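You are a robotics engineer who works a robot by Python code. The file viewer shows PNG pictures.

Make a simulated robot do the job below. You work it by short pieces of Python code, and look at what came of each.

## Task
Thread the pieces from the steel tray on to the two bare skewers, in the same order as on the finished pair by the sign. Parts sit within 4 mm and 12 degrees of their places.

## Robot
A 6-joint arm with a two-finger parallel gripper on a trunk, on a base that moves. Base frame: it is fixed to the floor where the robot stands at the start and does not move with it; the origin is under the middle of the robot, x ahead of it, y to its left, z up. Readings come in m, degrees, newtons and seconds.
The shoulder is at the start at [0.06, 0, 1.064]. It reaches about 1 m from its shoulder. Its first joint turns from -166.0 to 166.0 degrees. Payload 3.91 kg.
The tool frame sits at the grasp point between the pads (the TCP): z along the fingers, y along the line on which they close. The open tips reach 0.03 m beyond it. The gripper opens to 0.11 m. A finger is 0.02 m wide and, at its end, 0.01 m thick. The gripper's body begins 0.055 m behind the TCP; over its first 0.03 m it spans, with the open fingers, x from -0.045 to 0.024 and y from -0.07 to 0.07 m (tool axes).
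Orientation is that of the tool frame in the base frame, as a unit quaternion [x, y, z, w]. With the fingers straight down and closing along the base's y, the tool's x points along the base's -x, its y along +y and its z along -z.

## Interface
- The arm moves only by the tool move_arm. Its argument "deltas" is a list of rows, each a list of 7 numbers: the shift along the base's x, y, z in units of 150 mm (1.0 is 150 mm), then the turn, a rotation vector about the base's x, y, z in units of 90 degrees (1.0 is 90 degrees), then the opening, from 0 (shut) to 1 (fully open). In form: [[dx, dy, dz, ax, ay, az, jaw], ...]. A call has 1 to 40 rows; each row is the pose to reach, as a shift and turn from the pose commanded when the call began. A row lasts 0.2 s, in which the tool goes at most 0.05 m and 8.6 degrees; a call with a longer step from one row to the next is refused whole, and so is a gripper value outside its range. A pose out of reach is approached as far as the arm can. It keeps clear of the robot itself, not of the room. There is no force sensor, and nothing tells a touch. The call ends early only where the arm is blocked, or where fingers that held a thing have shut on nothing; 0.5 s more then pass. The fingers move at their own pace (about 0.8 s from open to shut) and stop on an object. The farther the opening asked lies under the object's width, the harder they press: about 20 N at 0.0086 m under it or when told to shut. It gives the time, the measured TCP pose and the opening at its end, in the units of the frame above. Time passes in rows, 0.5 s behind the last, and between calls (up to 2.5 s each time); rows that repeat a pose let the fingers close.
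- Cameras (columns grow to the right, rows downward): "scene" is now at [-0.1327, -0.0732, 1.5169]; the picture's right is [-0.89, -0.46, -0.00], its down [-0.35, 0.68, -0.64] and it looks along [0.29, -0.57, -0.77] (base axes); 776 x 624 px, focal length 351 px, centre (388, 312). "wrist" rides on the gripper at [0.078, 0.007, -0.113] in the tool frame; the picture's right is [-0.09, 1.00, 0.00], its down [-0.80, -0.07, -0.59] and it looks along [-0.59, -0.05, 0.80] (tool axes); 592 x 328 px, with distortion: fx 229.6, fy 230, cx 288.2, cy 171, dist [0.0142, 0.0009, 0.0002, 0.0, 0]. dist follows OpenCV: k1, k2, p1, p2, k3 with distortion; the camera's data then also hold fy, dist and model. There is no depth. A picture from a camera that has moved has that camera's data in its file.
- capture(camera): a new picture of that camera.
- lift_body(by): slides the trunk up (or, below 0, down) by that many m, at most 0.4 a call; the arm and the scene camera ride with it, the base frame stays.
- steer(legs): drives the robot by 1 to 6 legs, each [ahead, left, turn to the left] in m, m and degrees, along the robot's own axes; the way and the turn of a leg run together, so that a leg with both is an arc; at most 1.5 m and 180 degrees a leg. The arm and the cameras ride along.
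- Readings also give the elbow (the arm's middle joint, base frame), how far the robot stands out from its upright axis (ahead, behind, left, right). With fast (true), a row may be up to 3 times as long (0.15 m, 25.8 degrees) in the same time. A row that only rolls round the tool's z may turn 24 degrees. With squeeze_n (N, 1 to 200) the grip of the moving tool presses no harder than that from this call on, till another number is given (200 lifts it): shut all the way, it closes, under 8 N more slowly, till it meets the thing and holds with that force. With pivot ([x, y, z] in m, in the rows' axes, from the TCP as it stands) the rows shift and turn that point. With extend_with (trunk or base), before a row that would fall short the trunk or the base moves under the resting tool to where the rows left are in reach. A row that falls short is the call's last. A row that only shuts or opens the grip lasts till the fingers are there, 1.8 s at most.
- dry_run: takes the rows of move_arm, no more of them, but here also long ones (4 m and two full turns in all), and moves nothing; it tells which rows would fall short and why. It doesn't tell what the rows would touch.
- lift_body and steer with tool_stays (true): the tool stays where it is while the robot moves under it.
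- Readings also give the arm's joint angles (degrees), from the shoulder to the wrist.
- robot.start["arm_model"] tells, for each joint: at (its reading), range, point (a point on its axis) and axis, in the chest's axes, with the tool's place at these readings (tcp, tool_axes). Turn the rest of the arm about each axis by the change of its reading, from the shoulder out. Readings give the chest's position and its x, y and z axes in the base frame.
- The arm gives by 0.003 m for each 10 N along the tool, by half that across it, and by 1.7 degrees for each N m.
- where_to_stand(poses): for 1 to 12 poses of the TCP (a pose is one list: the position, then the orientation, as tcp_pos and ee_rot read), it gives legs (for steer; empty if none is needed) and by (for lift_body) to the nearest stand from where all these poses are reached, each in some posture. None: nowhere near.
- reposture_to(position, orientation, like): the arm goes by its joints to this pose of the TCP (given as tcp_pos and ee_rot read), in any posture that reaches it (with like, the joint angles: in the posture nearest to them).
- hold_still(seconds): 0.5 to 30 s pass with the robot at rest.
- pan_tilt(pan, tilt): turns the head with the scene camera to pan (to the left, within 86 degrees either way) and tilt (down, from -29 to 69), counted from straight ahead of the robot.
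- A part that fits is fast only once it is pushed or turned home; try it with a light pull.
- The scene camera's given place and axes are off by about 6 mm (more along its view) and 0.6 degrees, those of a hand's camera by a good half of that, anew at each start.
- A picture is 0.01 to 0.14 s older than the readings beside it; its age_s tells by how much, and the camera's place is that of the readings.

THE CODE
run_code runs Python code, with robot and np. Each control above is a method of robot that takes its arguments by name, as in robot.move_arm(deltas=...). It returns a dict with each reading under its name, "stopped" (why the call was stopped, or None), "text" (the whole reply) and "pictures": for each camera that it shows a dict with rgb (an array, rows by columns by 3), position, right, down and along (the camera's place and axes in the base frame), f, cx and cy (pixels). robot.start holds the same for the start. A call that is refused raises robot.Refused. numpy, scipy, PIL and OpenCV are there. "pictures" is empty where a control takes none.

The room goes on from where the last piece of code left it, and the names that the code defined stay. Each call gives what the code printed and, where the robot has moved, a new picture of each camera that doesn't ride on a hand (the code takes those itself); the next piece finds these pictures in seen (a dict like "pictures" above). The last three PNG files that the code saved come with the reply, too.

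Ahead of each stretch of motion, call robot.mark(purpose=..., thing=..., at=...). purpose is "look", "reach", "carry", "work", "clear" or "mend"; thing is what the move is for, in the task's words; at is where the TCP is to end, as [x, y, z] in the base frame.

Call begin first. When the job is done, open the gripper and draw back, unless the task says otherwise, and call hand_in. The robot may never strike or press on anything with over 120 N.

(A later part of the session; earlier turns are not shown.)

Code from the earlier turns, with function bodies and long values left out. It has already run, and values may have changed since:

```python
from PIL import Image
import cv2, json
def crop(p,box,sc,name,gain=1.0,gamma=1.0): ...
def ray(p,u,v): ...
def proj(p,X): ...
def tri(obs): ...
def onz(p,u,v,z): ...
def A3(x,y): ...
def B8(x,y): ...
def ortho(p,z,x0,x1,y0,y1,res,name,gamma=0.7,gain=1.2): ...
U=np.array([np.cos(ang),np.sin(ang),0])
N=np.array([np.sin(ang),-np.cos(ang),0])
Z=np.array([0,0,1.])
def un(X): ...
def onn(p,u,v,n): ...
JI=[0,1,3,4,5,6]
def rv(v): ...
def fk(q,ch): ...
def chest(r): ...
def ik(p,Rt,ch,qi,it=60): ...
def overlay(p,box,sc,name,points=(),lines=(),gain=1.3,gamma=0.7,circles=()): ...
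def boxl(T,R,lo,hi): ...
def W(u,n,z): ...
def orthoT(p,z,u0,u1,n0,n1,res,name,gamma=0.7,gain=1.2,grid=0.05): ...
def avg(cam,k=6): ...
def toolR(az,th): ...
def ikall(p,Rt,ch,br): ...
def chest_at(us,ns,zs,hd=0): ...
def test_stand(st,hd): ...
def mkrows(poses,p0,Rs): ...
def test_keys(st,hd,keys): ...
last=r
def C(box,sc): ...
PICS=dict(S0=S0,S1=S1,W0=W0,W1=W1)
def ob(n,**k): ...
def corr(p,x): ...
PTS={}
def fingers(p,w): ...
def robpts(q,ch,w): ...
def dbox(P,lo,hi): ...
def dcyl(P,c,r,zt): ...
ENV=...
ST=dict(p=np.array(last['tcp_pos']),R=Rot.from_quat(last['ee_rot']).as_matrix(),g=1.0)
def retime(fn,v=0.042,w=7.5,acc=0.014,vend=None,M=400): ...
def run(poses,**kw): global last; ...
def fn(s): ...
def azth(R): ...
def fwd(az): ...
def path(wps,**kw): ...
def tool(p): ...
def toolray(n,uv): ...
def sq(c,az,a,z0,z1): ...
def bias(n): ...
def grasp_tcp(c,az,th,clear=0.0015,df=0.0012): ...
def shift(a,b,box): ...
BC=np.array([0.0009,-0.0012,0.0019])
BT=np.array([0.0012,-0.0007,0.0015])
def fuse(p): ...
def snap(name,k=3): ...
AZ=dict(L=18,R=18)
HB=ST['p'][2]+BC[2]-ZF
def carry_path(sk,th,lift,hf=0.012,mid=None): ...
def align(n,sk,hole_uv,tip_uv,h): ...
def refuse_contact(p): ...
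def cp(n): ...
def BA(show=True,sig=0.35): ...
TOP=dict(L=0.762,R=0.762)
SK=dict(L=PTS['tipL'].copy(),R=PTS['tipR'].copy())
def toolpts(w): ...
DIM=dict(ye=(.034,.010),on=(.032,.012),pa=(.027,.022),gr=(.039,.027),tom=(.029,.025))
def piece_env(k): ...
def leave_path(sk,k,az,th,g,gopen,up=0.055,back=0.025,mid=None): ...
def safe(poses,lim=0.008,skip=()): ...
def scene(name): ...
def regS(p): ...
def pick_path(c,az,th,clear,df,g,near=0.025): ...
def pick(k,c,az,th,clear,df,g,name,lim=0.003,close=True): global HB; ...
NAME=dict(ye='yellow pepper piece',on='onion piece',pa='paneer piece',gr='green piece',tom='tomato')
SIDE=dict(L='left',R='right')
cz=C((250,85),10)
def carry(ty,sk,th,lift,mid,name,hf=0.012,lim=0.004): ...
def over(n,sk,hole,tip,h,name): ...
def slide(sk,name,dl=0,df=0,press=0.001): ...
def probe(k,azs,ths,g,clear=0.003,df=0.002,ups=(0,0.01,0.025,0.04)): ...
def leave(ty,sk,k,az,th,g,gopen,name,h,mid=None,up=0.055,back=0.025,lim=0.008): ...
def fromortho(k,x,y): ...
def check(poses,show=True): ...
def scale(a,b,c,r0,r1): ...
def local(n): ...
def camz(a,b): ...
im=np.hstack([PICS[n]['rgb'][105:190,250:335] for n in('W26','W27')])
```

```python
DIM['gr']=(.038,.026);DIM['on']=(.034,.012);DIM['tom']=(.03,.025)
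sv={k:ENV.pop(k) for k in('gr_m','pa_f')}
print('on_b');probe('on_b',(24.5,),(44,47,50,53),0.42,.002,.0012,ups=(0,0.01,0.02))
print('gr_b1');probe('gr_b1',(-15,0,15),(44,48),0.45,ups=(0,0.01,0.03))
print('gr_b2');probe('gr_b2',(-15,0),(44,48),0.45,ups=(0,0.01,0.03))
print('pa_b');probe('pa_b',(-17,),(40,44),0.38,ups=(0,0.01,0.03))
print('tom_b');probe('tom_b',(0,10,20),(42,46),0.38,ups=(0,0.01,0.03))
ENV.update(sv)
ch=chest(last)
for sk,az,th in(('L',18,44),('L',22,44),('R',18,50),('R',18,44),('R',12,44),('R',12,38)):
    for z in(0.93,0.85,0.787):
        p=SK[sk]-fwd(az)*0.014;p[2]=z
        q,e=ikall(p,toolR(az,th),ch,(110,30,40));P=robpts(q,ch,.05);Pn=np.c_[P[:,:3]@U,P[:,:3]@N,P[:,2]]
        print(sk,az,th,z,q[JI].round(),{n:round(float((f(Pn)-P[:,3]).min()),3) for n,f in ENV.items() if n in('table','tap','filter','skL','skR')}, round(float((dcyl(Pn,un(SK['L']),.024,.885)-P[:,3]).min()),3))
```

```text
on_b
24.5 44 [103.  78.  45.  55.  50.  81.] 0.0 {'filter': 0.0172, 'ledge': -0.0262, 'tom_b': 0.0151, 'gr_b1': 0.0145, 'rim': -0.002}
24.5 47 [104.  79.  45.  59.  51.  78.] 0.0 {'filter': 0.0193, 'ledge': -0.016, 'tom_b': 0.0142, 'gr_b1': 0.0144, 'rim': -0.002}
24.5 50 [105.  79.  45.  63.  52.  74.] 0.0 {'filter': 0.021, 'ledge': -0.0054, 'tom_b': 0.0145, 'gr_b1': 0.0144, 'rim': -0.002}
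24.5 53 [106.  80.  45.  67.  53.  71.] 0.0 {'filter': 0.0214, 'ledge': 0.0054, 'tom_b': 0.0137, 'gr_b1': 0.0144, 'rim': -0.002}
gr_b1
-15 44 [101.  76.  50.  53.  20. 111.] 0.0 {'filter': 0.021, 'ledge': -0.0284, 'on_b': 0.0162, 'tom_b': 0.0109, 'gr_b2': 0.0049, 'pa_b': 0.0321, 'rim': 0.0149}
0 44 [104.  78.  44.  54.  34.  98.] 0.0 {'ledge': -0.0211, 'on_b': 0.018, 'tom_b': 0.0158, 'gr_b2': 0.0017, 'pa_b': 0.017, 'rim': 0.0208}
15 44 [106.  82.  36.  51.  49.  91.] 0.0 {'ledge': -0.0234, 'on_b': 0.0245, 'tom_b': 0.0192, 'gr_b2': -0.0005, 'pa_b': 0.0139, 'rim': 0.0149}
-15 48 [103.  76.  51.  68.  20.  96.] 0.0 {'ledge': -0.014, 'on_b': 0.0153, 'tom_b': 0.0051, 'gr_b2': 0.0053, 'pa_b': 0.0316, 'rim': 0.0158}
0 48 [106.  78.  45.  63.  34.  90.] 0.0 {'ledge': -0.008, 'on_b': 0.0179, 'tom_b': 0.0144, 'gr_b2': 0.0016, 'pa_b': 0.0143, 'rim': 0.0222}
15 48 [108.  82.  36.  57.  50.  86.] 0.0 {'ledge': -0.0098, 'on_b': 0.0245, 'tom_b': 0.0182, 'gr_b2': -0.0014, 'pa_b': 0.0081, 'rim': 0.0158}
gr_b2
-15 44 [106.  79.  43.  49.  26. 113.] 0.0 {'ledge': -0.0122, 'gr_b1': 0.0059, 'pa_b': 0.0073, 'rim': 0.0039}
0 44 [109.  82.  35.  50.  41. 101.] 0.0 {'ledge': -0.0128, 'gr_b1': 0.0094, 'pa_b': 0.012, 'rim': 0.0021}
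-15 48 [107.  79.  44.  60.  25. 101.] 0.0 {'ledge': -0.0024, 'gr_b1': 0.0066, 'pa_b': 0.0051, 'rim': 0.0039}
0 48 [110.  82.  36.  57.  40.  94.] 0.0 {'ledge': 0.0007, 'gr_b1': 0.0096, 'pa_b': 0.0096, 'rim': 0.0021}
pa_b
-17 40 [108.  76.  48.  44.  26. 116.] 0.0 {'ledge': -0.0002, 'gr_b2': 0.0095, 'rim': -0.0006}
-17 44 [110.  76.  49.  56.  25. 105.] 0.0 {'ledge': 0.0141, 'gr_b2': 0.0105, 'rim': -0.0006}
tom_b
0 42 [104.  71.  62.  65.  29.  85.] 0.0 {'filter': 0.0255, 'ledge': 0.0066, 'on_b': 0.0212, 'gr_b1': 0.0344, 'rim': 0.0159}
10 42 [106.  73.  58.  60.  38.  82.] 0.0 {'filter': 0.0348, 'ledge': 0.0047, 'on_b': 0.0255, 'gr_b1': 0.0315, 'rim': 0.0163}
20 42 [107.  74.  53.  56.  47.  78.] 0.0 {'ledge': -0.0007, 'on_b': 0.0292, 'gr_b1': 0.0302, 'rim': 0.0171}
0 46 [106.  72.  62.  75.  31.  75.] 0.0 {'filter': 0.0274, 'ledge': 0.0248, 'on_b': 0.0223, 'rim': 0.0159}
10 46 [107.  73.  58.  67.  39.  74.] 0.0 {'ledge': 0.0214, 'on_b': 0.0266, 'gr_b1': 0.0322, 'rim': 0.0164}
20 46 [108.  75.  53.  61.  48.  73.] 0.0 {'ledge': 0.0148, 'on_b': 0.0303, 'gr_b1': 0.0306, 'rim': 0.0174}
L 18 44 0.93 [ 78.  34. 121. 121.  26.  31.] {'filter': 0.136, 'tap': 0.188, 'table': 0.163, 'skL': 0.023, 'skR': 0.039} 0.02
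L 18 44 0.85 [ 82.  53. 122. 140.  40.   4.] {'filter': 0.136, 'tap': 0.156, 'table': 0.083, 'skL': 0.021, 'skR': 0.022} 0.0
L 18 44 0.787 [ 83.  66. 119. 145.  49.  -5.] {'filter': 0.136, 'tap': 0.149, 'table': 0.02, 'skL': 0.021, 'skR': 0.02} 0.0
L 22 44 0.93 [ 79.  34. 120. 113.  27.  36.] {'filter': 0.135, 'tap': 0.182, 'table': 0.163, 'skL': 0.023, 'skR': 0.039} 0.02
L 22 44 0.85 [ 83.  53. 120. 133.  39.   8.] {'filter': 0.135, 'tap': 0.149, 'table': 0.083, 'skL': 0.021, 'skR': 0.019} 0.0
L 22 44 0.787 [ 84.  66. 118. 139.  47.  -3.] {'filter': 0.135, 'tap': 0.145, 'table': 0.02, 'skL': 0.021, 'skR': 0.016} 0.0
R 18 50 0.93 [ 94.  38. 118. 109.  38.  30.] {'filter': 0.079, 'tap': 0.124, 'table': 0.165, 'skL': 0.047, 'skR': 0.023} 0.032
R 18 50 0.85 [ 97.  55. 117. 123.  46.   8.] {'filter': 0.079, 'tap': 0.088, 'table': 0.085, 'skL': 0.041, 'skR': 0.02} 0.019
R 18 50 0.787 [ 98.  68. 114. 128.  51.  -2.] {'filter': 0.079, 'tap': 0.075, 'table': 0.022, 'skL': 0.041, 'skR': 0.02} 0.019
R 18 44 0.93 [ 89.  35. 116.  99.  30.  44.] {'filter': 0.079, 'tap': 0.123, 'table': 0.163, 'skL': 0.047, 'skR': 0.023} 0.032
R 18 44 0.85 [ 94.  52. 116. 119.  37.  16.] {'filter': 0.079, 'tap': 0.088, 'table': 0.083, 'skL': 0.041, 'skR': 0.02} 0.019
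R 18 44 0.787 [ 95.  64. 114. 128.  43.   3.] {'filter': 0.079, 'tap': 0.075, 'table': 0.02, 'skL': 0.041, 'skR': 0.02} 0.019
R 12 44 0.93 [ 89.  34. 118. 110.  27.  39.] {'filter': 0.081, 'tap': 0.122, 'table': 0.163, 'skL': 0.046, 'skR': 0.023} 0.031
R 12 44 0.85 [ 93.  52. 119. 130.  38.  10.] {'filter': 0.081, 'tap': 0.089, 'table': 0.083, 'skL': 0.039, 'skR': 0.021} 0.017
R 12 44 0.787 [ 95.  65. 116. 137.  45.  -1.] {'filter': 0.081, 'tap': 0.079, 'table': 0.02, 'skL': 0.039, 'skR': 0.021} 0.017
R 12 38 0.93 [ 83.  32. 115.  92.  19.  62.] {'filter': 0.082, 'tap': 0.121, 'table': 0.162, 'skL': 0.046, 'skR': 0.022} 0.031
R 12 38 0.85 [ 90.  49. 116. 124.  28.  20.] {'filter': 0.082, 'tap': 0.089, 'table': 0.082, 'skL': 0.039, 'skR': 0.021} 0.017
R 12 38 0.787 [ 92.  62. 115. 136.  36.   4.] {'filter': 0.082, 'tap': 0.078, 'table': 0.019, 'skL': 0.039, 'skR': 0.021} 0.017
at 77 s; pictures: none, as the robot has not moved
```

```python
for nm,wn,box in(('S21','W21',(400,160,600,410)),('S16','W16',(500,270,720,410))):
    x,R,pts,axs,_=fk(np.array(PICS[wn]['q']),ch);e=pts[5]+axs[5]*0.065
    overlay(regS(PICS[nm]),box,5,'a.png' if nm=='S21' else 'b.png',circles=[(pts[5],.045)]+[(e+(pts[4]-e)*s,.04) for s in(0,.2,.4,.6)],points=[x],gain=2.5,gamma=.55)
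def probe(k,azs,ths,g,clear=0.003,df=0.002,ups=(0,0.01,0.025,0.04),br=(50,50,90),dz=0):
    ch=chest(last);ch=(ch[0]+Z*dz,ch[1])
    for th in ths:
        for az in azs:
            m={e:9 for e in ENV};qq=None
            for up in ups:
                q,e=ikall(grasp_tcp(PTS[k],az,th,clear,df)+Z*up,toolR(az,th),ch,br)
                if qq is None:qq=q;e0=e
                P=robpts(q,ch,g*.11);Pn=np.c_[P[:,:3]@U,P[:,:3]@N,P[:,2]]
                for n,f in ENV.items():m[n]=min(m[n],(f(Pn)-P[:,3]).min())
            i=np.argmin(ENV['ledge'](Pn)-P[:,3])
            print(az,th,qq[JI].round(),round(e0,4),{n:round(float(v),4) for n,v in m.items() if (v<0.02 or n=='ledge') and n not in(k,'table')},i-len(P),Pn[i].round(3),P[i,3].round(3))
sv={k:ENV.pop(k) for k in('gr_m','pa_f')}
for dz in(0,-0.1,-0.2):
    print('dz',dz);probe('on_b',(24.5,),(48,52),0.42,.002,.0012,ups=(0,0.02),dz=dz);probe('gr_b1',(-15,),(48,),0.44,ups=(0,0.02),dz=dz)
print('flip');probe('on_b',(24.5,),(40,44),0.42,.002,.0012,ups=(0,0.02),br=(-110,-50,-110))
ENV.update(sv)
for az in (25,35,45):
    for z in(0.935,0.85,0.787):
        p=SK['R']-fwd(az)*0.014;p[2]=z;print(az,z,ikall(p,toolR(az,42),ch,(-60,-40,-140))[0][JI].round())
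```

```text
dz 0
24.5 48 [104.  79.  45.  60.  51.  76.] 0.0 {'ledge': -0.0125, 'tom_b': 0.0141, 'gr_b1': 0.0144, 'rim': -0.002} -10 [-0.264  0.71   1.004] 0.048
24.5 52 [105.  80.  45.  65.  53.  72.] 0.0 {'ledge': 0.0018, 'tom_b': 0.0147, 'gr_b1': 0.0144, 'rim': -0.002} -10 [-0.274  0.699  0.994] 0.048
-15 48 [103.  76.  51.  68.  20.  96.] 0.0 {'ledge': -0.0106, 'on_b': 0.0157, 'tom_b': 0.0051, 'gr_b2': 0.0058, 'rim': 0.0159} -10 [-0.238  0.705  1.008] 0.048
dz -0.1
24.5 48 [104.  68.  49.  56.  54.  83.] 0.0 {'ledge': -0.0064, 'tom_b': 0.0141, 'gr_b1': 0.0144, 'rim': -0.002} -10 [-0.255  0.705  1.   ] 0.048
24.5 52 [105.  69.  49.  62.  55.  78.] 0.0 {'ledge': 0.0072, 'tom_b': 0.0147, 'gr_b1': 0.0144, 'rim': -0.002} -10 [-0.265  0.695  0.991] 0.048
-15 48 [102.  66.  56.  54.  22. 111.] 0.0 {'ledge': -0.0049, 'on_b': 0.0157, 'tom_b': 0.0051, 'gr_b2': 0.0058, 'rim': 0.0159} -10 [-0.22   0.703  0.999] 0.048
dz -0.2
24.5 48 [103.  60.  50.  52.  59.  91.] 0.0 {'ledge': 0.002, 'tom_b': 0.0141, 'gr_b1': 0.0144, 'rim': -0.002} -11 [-0.274  0.734  0.978] 0.045
24.5 52 [105.  60.  50.  57.  59.  87.] 0.0 {'ledge': 0.0127, 'tom_b': 0.0147, 'gr_b1': 0.0144, 'rim': -0.002} -11 [-0.285  0.723  0.969] 0.045
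-15 48 [101.  57.  57.  41.  26. 127.] 0.0 {'filter': 0.0188, 'ledge': 0.0069, 'on_b': 0.0157, 'tom_b': 0.0051, 'gr_b2': 0.0058, 'rim': 0.0159} -10 [-0.203  0.698  0.987] 0.048
flip
24.5 40 [ 108.   79.   58. -120.  -44. -115.] 0.0 {'filter': 0.0143, 'ledge': 0.0242, 'tom_b': 0.018, 'gr_b1': 0.0149, 'rim': -0.002} -12 [-0.286  0.718  0.951] 0.052
24.5 44 [ 108.   80.   59. -114.  -45. -121.] 0.0 {'filter': 0.0172, 'ledge': 0.0375, 'tom_b': 0.0151, 'gr_b1': 0.0145, 'rim': -0.002} -12 [-0.291  0.707  0.941] 0.052
25 0.935 [  82.   37.  131.  -55.  -34. -166.]
25 0.85 [ 79.  53. 129. -40. -44. 178.]
25 0.787 [ 79.  65. 125. -35. -50. 171.]
35 0.935 [  89.   38.  129.  -76.  -37. -161.]
35 0.85 [ 85.  53. 127. -57. -42. 180.]
35 0.787 [ 84.  64. 123. -50. -47. 171.]
45 0.935 [  94.   39.  125.  -94.  -41. -156.]
45 0.85 [  90.   53.  124.  -75.  -41. -176.]
45 0.787 [ 89.  64. 121. -66. -44. 173.]
at 77 s; pictures: a.png, b.png
```

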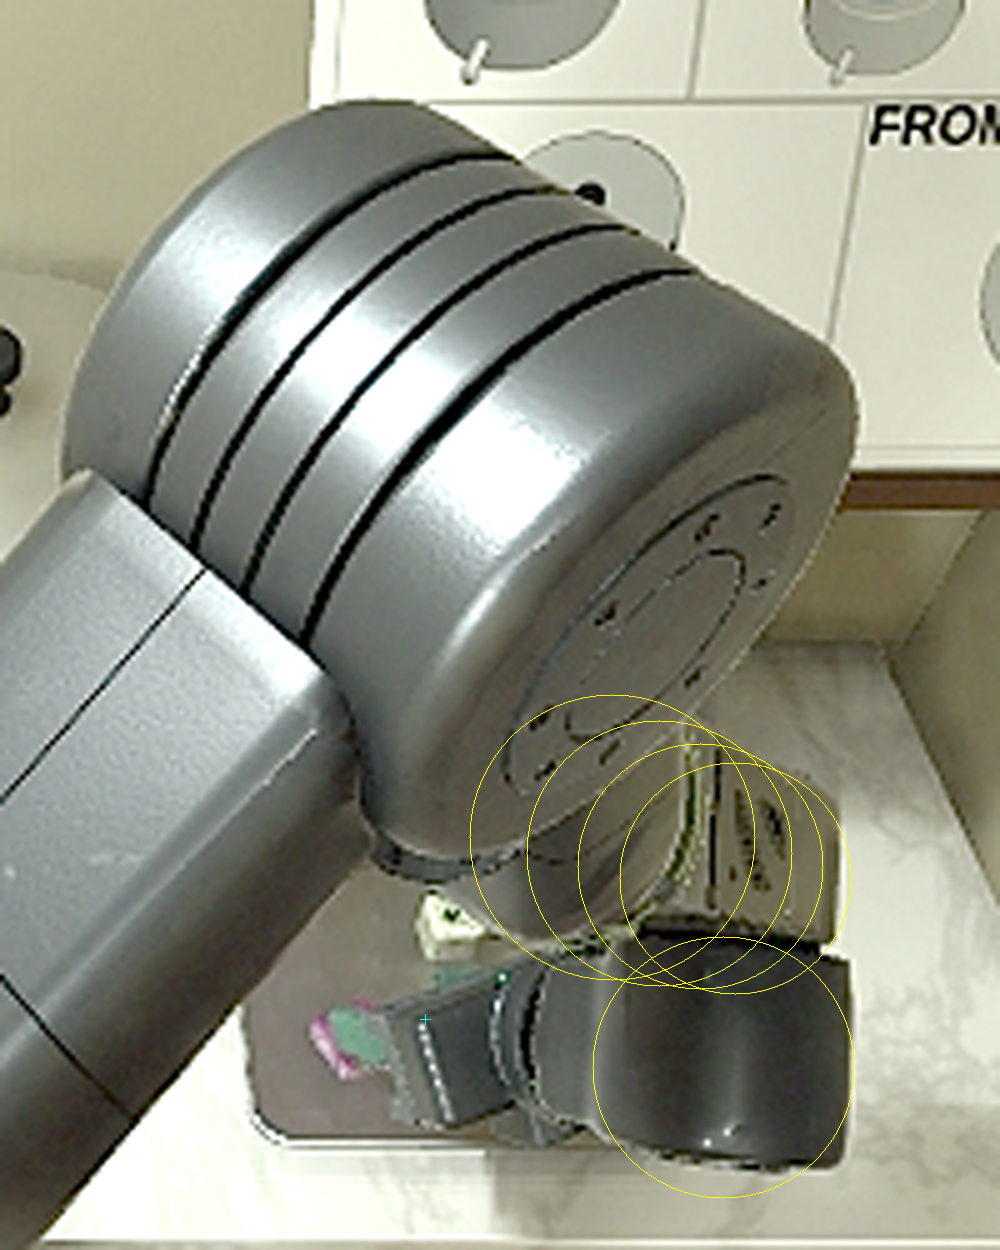

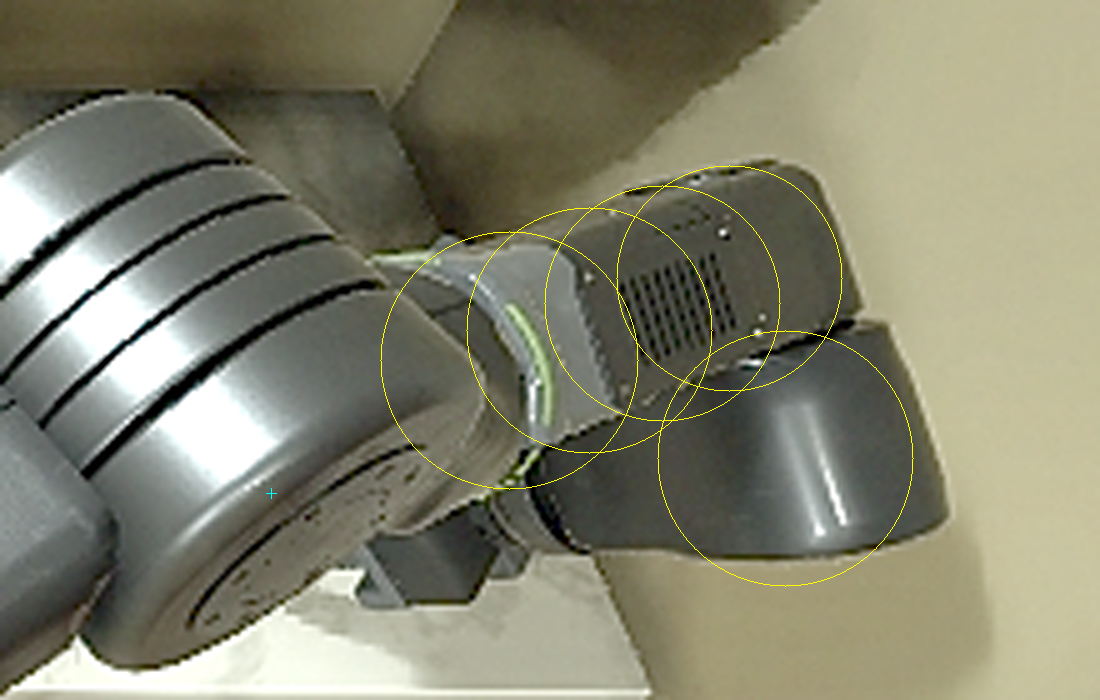

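```python
HT=0.029
def slab(pts,axs):
    a=axs[5];e=pts[5]+a*0.065;f=axs[4];b=np.cross(a,f)
    out=[e-f*s+b*0.04 for s in np.linspace(0.12,0.01,12)]+[e+0.04*(np.cos(t)*b+np.sin(t)*f) for t in np.linspace(0,np.pi,13)]+[e-f*s-b*0.04 for s in np.linspace(0.01,0.12,12)]
    return np.array(out),a,e,f
def robpts(q,ch,w):
    x,R,pts,axs,_=fk(q,ch);T=toolpts(w)
    P=[np.c_[x+T[:,:3]@R.T,T[:,3]]];o,a,e,f=slab(pts,axs)
    for s in(-HT,0,HT):P.append(np.c_[o+a*s,np.zeros(len(o))])
    P.append([np.r_[e-f*s+a*HT,0] for s in np.linspace(-.03,.12,16)])
    P.append([np.r_[e-f*s,r_] for s,r_ in((.13,.045),(.16,.048),(.2,.052),(.245,.06))]);P.append([np.r_[pts[3],0.085]])
    P.append([np.r_[pts[1]+(pts[3]-pts[1])*s,0.1] for s in np.linspace(0.3,1,4)])
    return np.vstack(P)
for nm,wn,box in(('S21','W21',(470,280,600,410)),('S16','W16',(560,280,720,400)),('S2','W11',(530,250,660,370))):
    x,R,pts,axs,_=fk(np.array(PICS[wn]['q']),ch);o,a,e,f=slab(pts,axs)
    overlay(regS(PICS[nm]),box,6,nm+'.png',lines=[o+a*HT+BC,o-a*HT+BC],gain=2.5,gamma=.55)
ENV['ledge']=lambda P:dbox(P,(-.62,.740,1.029),(-.178,.96,1.32))
sv={k:ENV.pop(k) for k in('gr_m','pa_f')}
for dz in(0,-0.1,-0.2):
    print('dz',dz);probe('on_b',(24.5,),(48,52),0.42,.002,.0012,ups=(0,0.02),dz=dz);probe('gr_b1',(-10,),(48,52),0.44,ups=(0,0.02),dz=dz)
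ENV.update(sv);probe('gr_m',(-5,),(42,44),0.44,ups=(0,0.02,0.04))
```

```text
dz 0
24.5 48 [104.  79.  45.  60.  51.  76.] 0.0 {'ledge': 0.0072, 'tom_b': 0.0141, 'gr_b1': 0.0144, 'rim': -0.002} -36 [-0.311  0.733  1.026] 0.0
24.5 52 [105.  80.  45.  65.  53.  72.] 0.0 {'ledge': 0.0235, 'tom_b': 0.0147, 'gr_b1': 0.0144, 'rim': -0.002} -57 [-0.23   0.723  1.013] 0.0
-10 48 [104.  77.  49.  67.  25.  93.] 0.0 {'ledge': 0.0125, 'on_b': 0.0154, 'tom_b': 0.0066, 'gr_b2': 0.0045, 'rim': 0.0181} -56 [-0.212  0.73   1.021] 0.0
-10 52 [106.  77.  50.  79.  26.  81.] 0.0 {'ledge': 0.0208, 'on_b': 0.0148, 'tom_b': 0.0059, 'gr_b2': 0.0046, 'rim': 0.0192} -55 [-0.236  0.725  1.015] 0.0
dz -0.1
24.5 48 [104.  68.  49.  56.  54.  83.] 0.0 {'ledge': 0.0062, 'tom_b': 0.0141, 'gr_b1': 0.0144, 'rim': -0.002} -37 [-0.303  0.736  1.024] 0.0
24.5 52 [105.  69.  49.  62.  55.  78.] 0.0 {'ledge': 0.0239, 'tom_b': 0.0147, 'gr_b1': 0.0144, 'rim': -0.002} -38 [-0.323  0.728  1.008] 0.0
-10 48 [103.  67.  54.  56.  27. 106.] 0.0 {'ledge': 0.0091, 'on_b': 0.0154, 'tom_b': 0.0066, 'gr_b2': 0.0045, 'rim': 0.0181} -37 [-0.283  0.733  1.023] 0.0
-10 52 [105.  67.  55.  67.  27.  94.] 0.0 {'ledge': 0.0306, 'on_b': 0.0148, 'tom_b': 0.0059, 'gr_b2': 0.0046, 'rim': 0.0192} -38 [-0.305  0.719  1.007] 0.0
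dz -0.2
24.5 48 [103.  60.  50.  52.  59.  91.] 0.0 {'ledge': 0.0062, 'tom_b': 0.0141, 'gr_b1': 0.0144, 'rim': -0.002} -38 [-0.294  0.737  1.024] 0.0
24.5 52 [105.  60.  50.  57.  59.  87.] 0.0 {'ledge': 0.022, 'tom_b': 0.0147, 'gr_b1': 0.0144, 'rim': -0.002} -39 [-0.313  0.731  1.009] 0.0
-10 48 [102.  58.  55.  45.  31. 119.] 0.0 {'ledge': 0.0103, 'on_b': 0.0154, 'tom_b': 0.0066, 'gr_b2': 0.0045, 'rim': 0.0181} -37 [-0.258  0.733  1.021] 0.0
-10 52 [103.  57.  56.  54.  29. 110.] 0.0 {'ledge': 0.0252, 'on_b': 0.0148, 'tom_b': 0.0059, 'gr_b2': 0.0046, 'rim': 0.0192} -39 [-0.283  0.731  1.006] 0.0
-5 42 [109.  74.  55.  58.  31.  93.] 0.0 {'ledge': 0.0262, 'tom_b': 0.0198, 'pa_b': 0.0065, 'pa_f': 0.0182} -43 [-0.332  0.72   1.012] 0.0
-5 44 [110.  74.  55.  63.  31.  88.] 0.0 {'ledge': 0.034, 'pa_b': 0.0065, 'pa_f': 0.0161} -49 [-0.283  0.715  1.006] 0.0
at 77 s; pictures: S21.png, S16.png, S2.png
```

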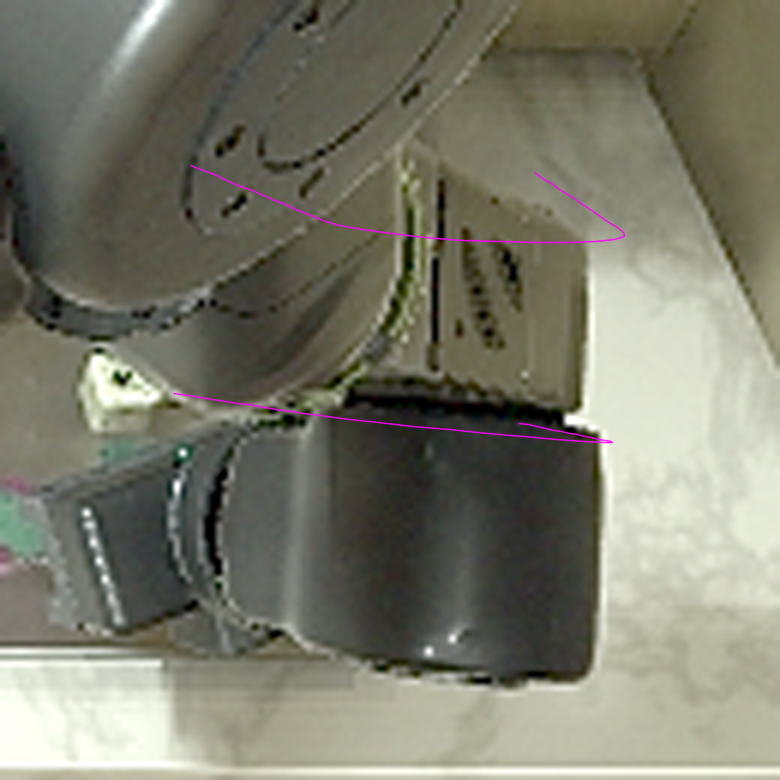

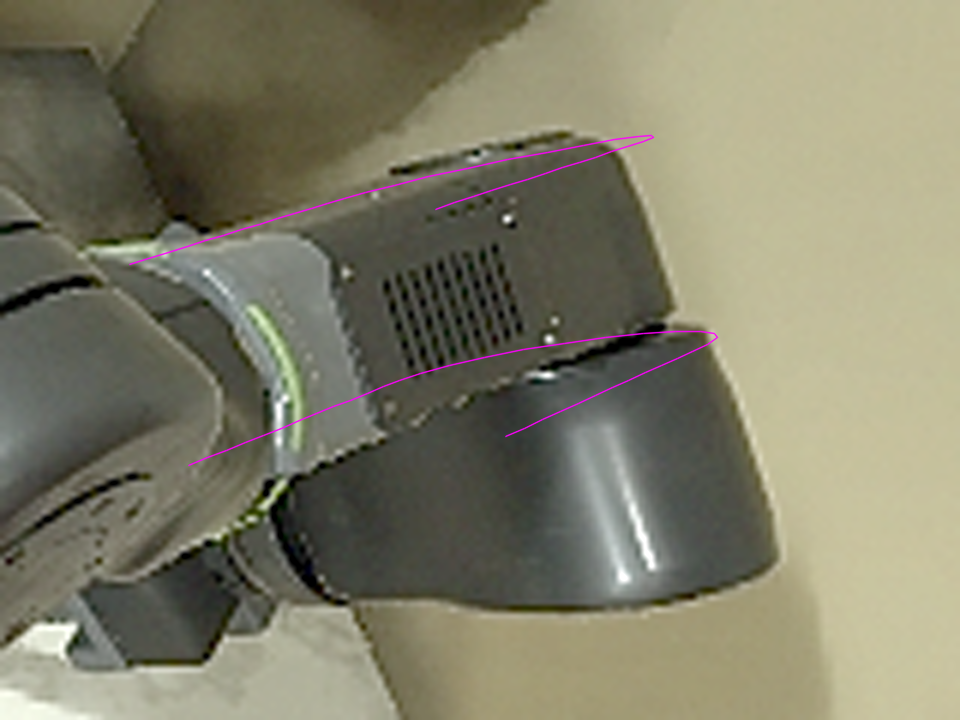

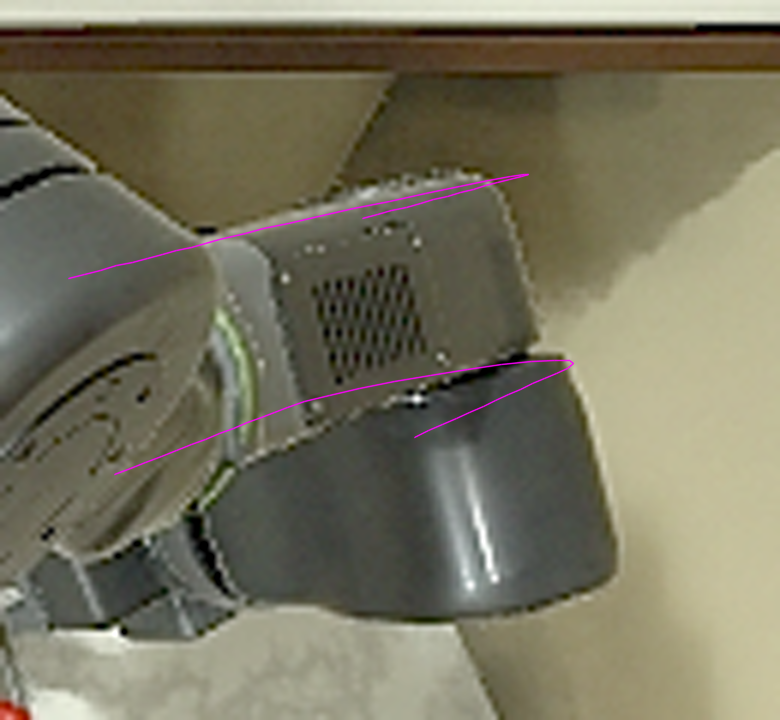

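```python
HT=0.032
def slab(pts,axs,r=0.035):
    a=axs[5];e=pts[5]+a*0.065;f=axs[4];b=np.cross(a,f)
    out=[e-f*s+b*r for s in np.linspace(0.12,0.01,12)]+[e+r*(np.cos(t)*b+np.sin(t)*f) for t in np.linspace(0,np.pi,13)]+[e-f*s-b*r for s in np.linspace(0.01,0.12,12)]
    return np.array(out),a,e,f
TOP['L']=0.822
leave('on','L','gr_m',-5,43,0.44,0.44,'W28',0.012,mid=[(W(-0.28,0.65,0.845),3,43,0.44)],up=0.047,back=0.02)
```

```text
20 rows; clear {'filter': 0.096, 'tap': 0.058, 'ledge': 0.038, 'table': 0.054, 'sign': 0.097, 'skL': 0.019, 'skR': 0.02, 'on_b': 0.089, 'tom_b': 0.041, 'gr_b1': 0.068, 'gr_b2': 0.057, 'pa_b': 0.035, 'ye_f': 0.065, 'rim': 0.07, 'stackL': 0.001, 'stackR': 0.065, 'gr_m': 0.025, 'pa_f': 0.033} 
 qmin [79. 42. 60. 59. 30. 11.] qmax [118.  68. 126. 136.  40.  91.] dq [ 7.  3.  6. 12.  2.  8.] end [110.  68.  60.  59.  32.  91.]
t 77.6 err mm [0.5 1.6 0.8] deg [ 0.23 -0.01  0.03] grip 0.0484 q [79.4, 49.5, 0.0, 119.9, 135.3, 29.7, 12.2] chest z 1.0654
t 81.9 err mm [1.3 0.5 0.4] deg [ 0.06 -0.17 -0.14] grip 0.0484 q [110.4, 67.5, 0.0, 60.4, 59.8, 32.2, 90.8] chest z 1.0643
at 82 s; pictures: scene, b.png, a.png
```

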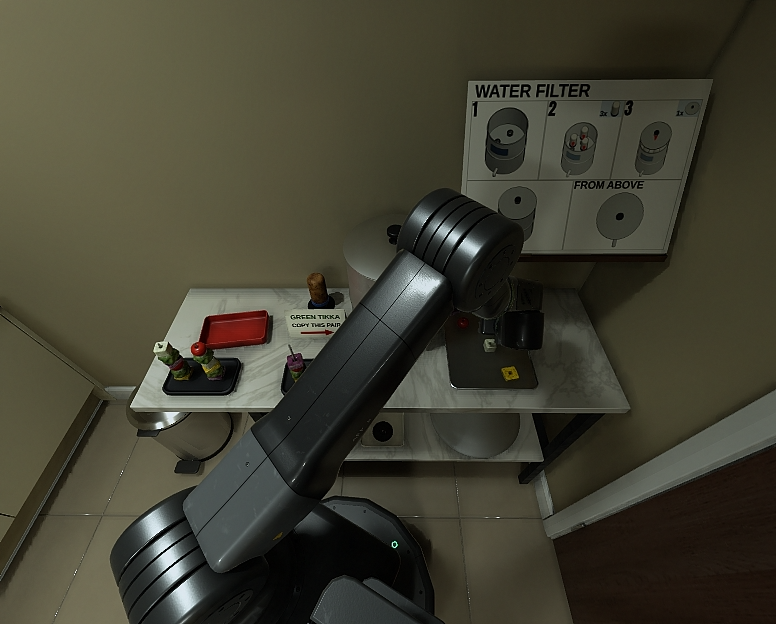

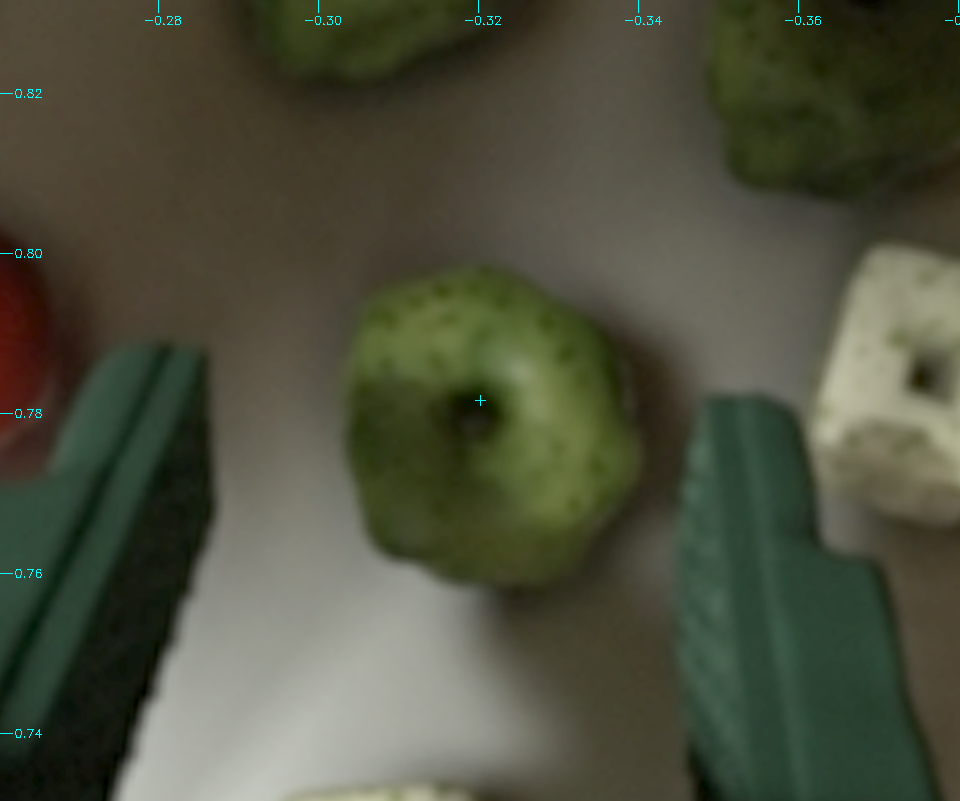

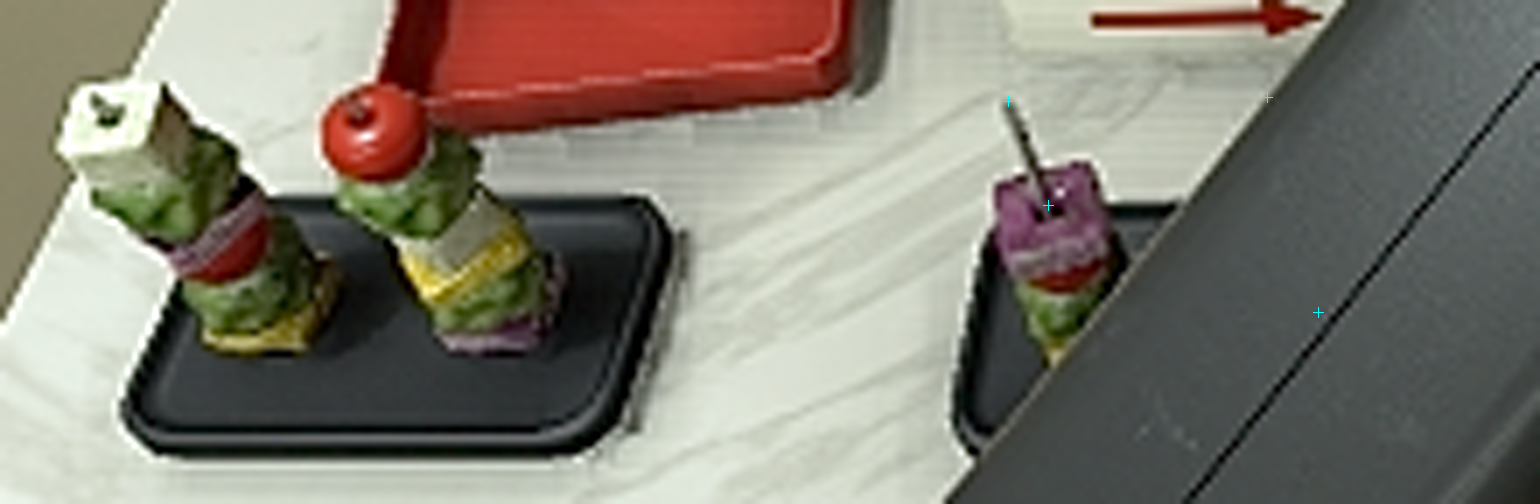

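```python
def heldcheck(poses,ty,hf,th):
    R0_=toolR(0,th);c=R0_.T@(fwd(0)*hf-Z*HB);a=DIM[ty][0]/2*(1 if ty in('gr','tom') else 1.3)
    ring=np.array([c+R0_.T@(a*s*(np.cos(t)*U+np.sin(t)*N)) for t in np.linspace(0,2*np.pi,24) for s in(1,.5)])
    m={k:9 for k in ENV if k!='table'};PP=[(ST['p'],ST['R'],0)]+poses
    for (p0,R0,_),(p1,R1,_) in zip(PP[:-1],PP[1:]):
        for s in(0.25,.5,.75,1):
            P=(p0+ring@R0.T)*(1-s)+(p1+ring@R1.T)*s+BC;Pn=np.c_[P@U,P@N,P[:,2]]
            for k in m:m[k]=min(m[k],ENV[k](Pn).min())
    print('held piece clear',{k:round(float(v),3) for k,v in m.items() if v<0.04});return min(m.values())
def carry(ty,sk,th,lift,mid,name,hf=0.012,extra=0,lim=0.004,ledge=0.015,go=True):
    poses=carry_path(sk,th,lift,hf+extra,mid)
    if heldcheck(poses,ty,hf,th)>0.004 and check(poses,False)[0]['ledge']>ledge and safe(poses,lim) and go:
        at=SK[sk]-fwd(AZ[sk])*hf;at[2]=TOP[sk]+HB
        robot.mark(purpose='carry',thing=f'{NAME[ty]} on to the {SIDE[sk]} skewer',at=list(map(float,at-BC)))
        run(poses);p=snap(name)
        overlay(cp(name),(250,85,335,185),10,'b.png',gain=1.3,gamma=.65)
        overlay(cp(name),(0,0,592,328),2,'a.png',points=[SK['L'],SK['R'],PTS['baseR'],PTS['arrow']],gain=1,gamma=0.8)
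        print('tip expected',((proj(cp(name),SK[sk])-(250,85)+.5)*10-.5).round())
    else: print('carry not run');check(poses)
if pick('gr_m',fromortho('gr_m',474,412)-0.6*local('W28'),-5,43,.003,.0005,0.44,'W29',lim=0.002) and abs(last['grip_width']-0.036)<0.003:
    crop(PICS['W29'],(190,60,400,220),4,'c.png',1.3,.7)
    carry('gr','L',43,0.028,[(W(-0.31,0.72,0.825),0,43,0),(W(-0.245,0.65,0.865),7,43,0)],'W30',hf=0.013,extra=0.006)
```

```text
7 rows; clear {'filter': 0.095, 'ledge': 0.038, 'table': 0.008, 'on_b': 0.059, 'tom_b': 0.02, 'gr_b1': 0.038, 'gr_b2': 0.026, 'pa_b': 0.007, 'ye_f': 0.043, 'rim': 0.048, 'gr_m': 0.005, 'pa_f': 0.017} 
 qmin [109.  68.  55.  59.  31.  90.] qmax [110.  74.  60.  61.  32.  92.] dq [0. 2. 1. 1. 0. 1.] end [109.  74.  55.  61.  31.  90.]
t 84.8 err mm [-1.1 -0.2 -0.3] deg [ 0.21 -0.16 -0.13] grip 0.036 q [109.2, 73.6, 0.0, 55.1, 60.7, 31.0, 90.5] chest z 1.0643
held piece clear {'skL': 0.02, 'skR': 0.02, 'tom_b': 0.039, 'gr_b1': 0.035, 'gr_b2': 0.035, 'pa_b': 0.023, 'pa_f': 0.018}
19 rows; clear {'filter': 0.066, 'tap': 0.064, 'ledge': 0.041, 'table': 0.015, 'skL': 0.038, 'skR': 0.031, 'on_b': 0.067, 'tom_b': 0.03, 'gr_b1': 0.038, 'gr_b2': 0.029, 'pa_b': 0.016, 'ye_f': 0.047, 'rim': 0.056, 'stackL': 0.078, 'pa_f': 0.023} 
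 qmin [82. 31. 55. 59. 28. 30.] qmax [115.  74. 126. 118.  40.  92.] dq [5. 4. 6. 9. 4. 6.] end [ 82.  31. 126. 118.  28.  30.]
t 89.2 err mm [ 1.2 -0.2  2.3] deg [ 0.22  0.18 -0.19] grip 0.036 q [82.3, 31.4, 0.0, 125.5, 116.9, 27.4, 30.9] chest z 1.0641
tip expected [[390. 256.]]
at 89 s; pictures: scene, c.png, b.png, a.png
```

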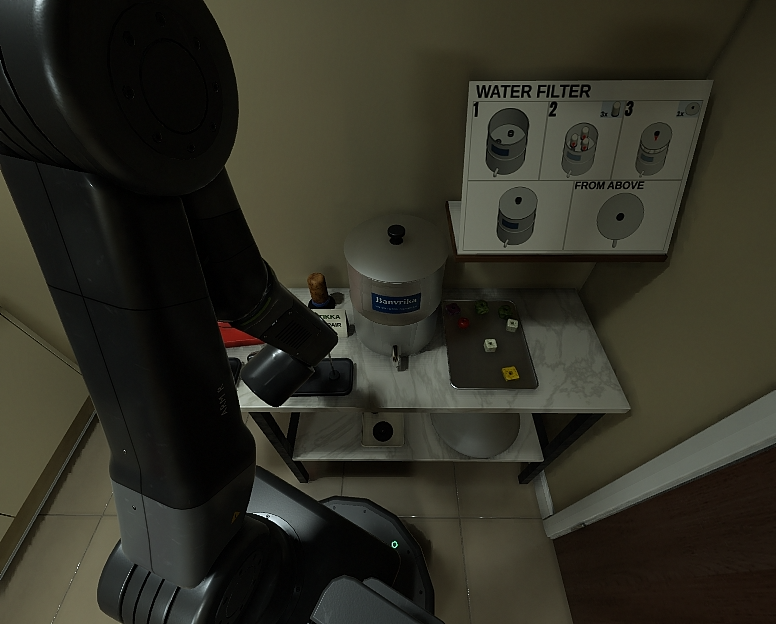

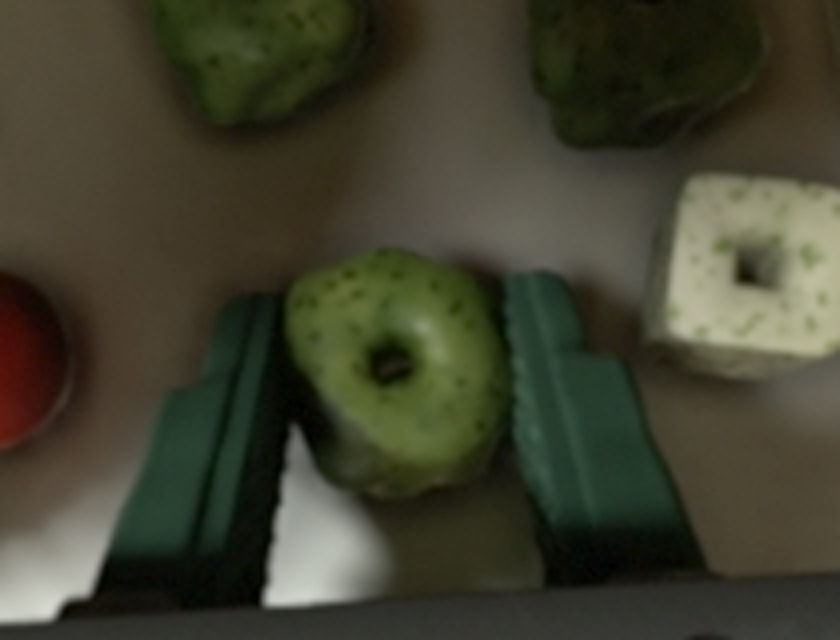

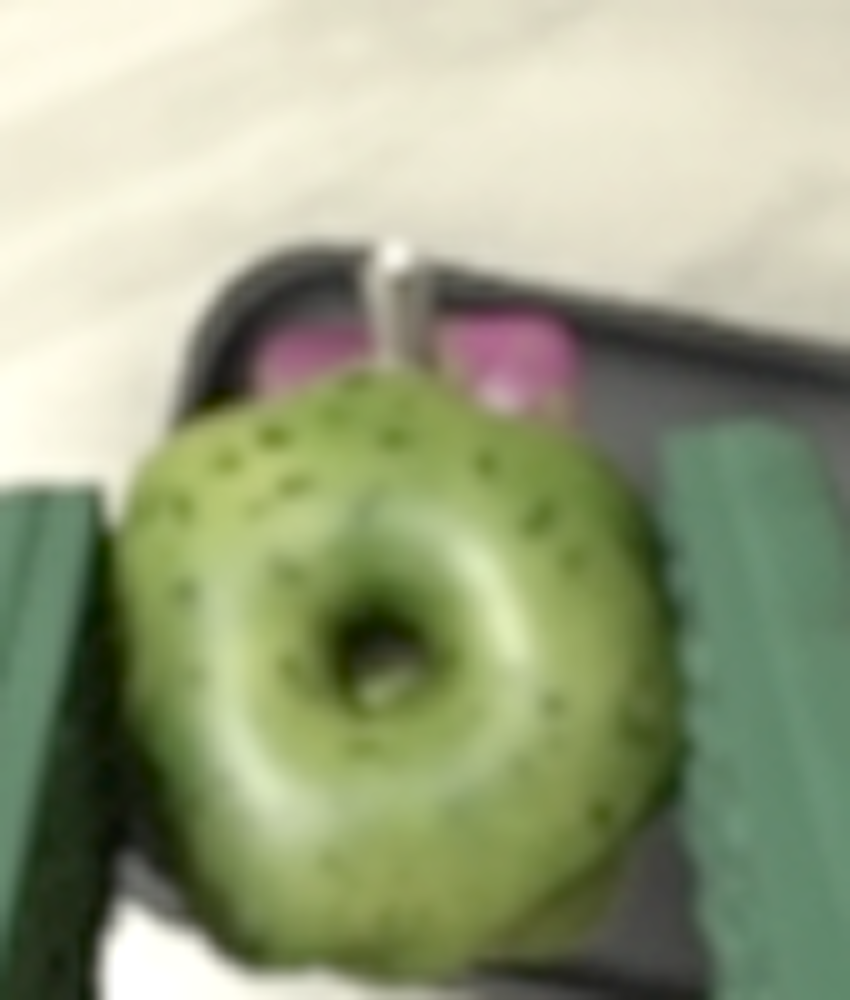

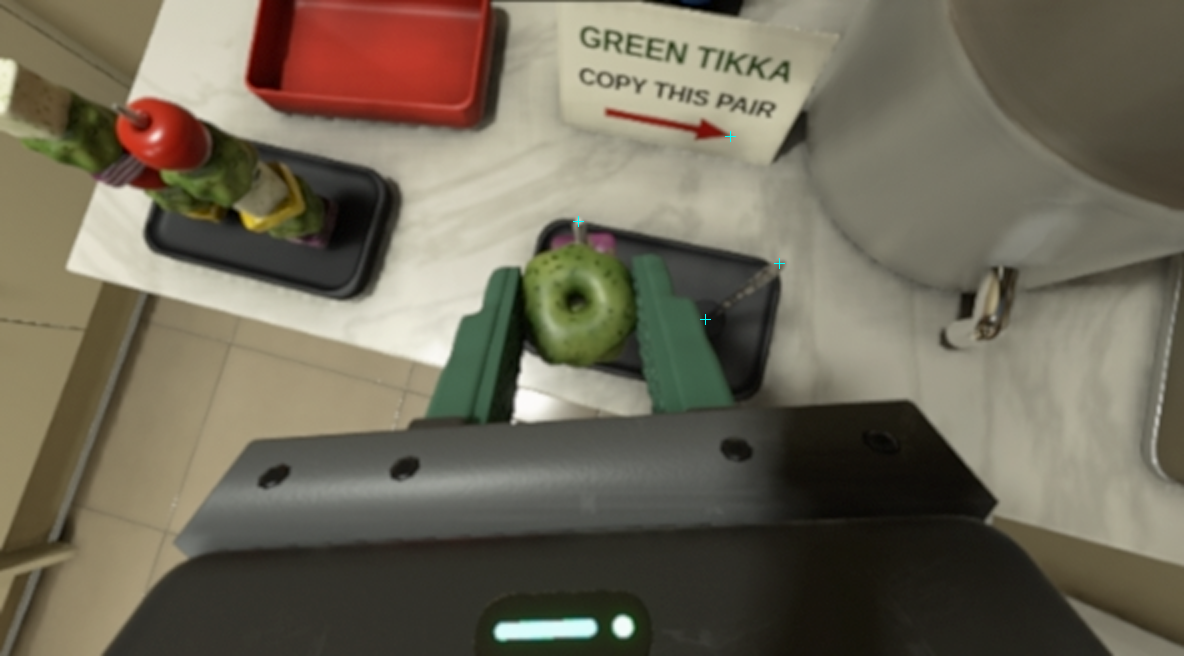

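```python
align('W30','L',cz(381,652),cz(396,258),0.0225)
over('W30','L',(390,682),(395,258),0.013,'W31')
print('tip predicted',((proj(cp('W31'),SK['L'])-(250,85)+.5)*10-.5).round())
```

```text
hole f,left 11.6 0.1 tip [0.1706 0.6298 0.894 ] dev [-0.5 -0.1  0. ]
hole f,left 11.5 0.1 tip [0.1707 0.6298 0.894 ] dev [-0.4 -0.1  0. ]
t 90.9 err mm [0.8 0.8 0.2] deg [ 0.22  0.18 -0.19] grip 0.036 q [77.8, 34.4, 0.0, 120.6, 119.5, 24.9, 32.6] chest z 1.0641
tip should show at [[403. 724.]]
tip predicted [[398. 715.]]
at 91 s; pictures: scene, b.png
```

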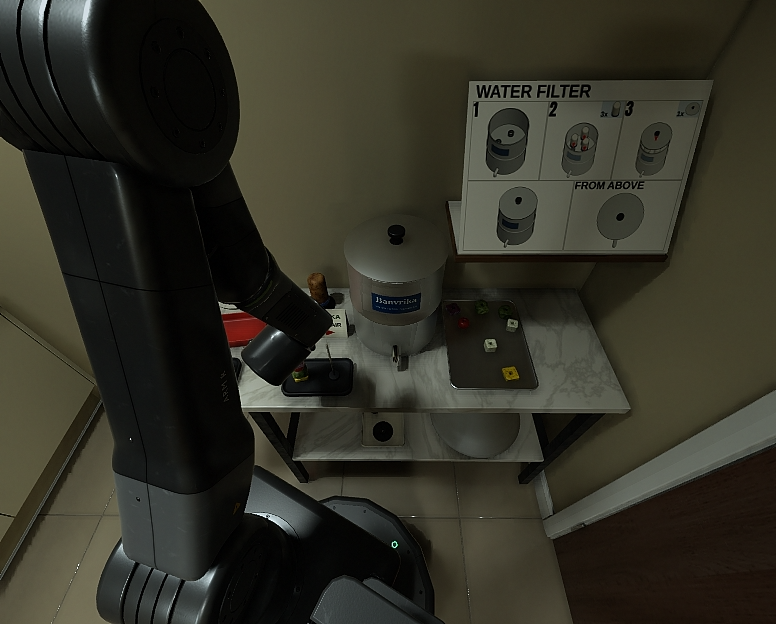

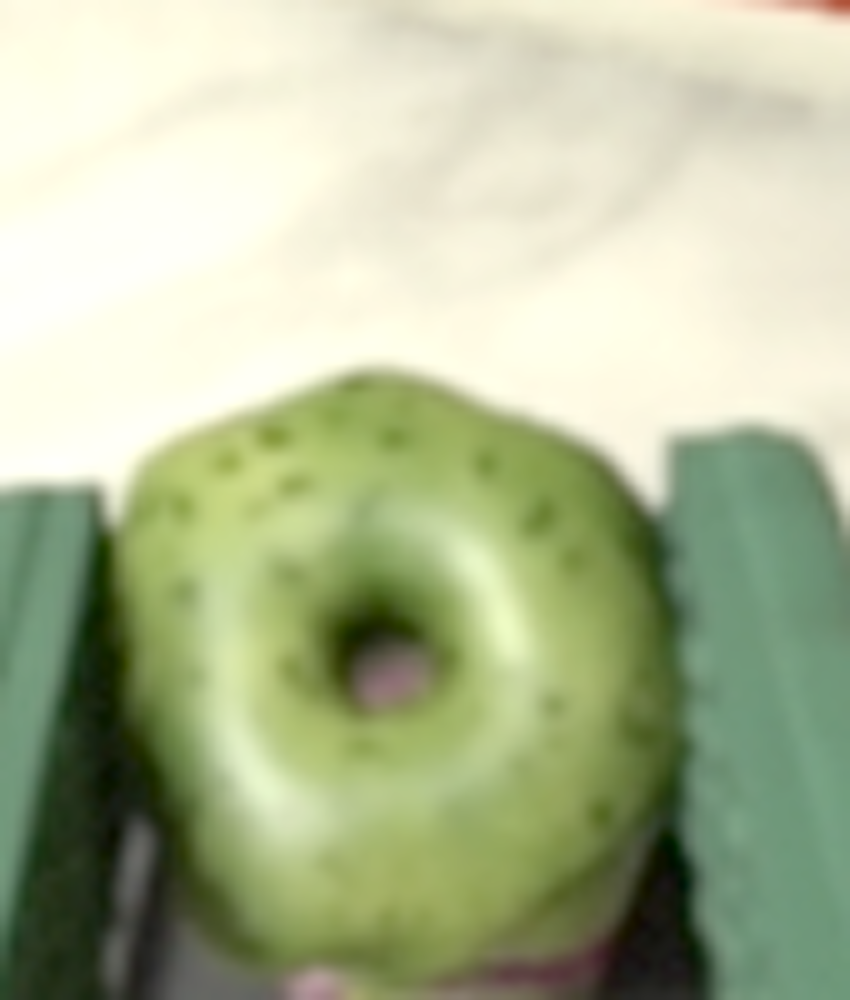

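```python
slide('L','W32',dl=0.0003,press=0.002)
```

```text
11 rows; clear {'table': 0.093, 'sign': 0.098, 'skL': 0.01, 'skR': 0.025, 'stackL': 0.001, 'stackR': 0.08} 
 qmin [ 78.  34. 120. 119.  25.   9.] qmax [ 81.  50. 121. 137.  36.  33.] dq [1. 3. 0. 3. 2. 4.] end [ 81.  50. 121. 137.  36.   9.]
t 93.4 err mm [-0.2  0.7  3. ] deg [ 0.09  0.25 -0.14] grip 0.036 q [81.4, 49.8, 0.0, 121.9, 137.4, 36.4, 8.0] chest z 1.0642
underside z 0.834584328314153 expected 0.834
at 93 s; pictures: scene, b.png
```

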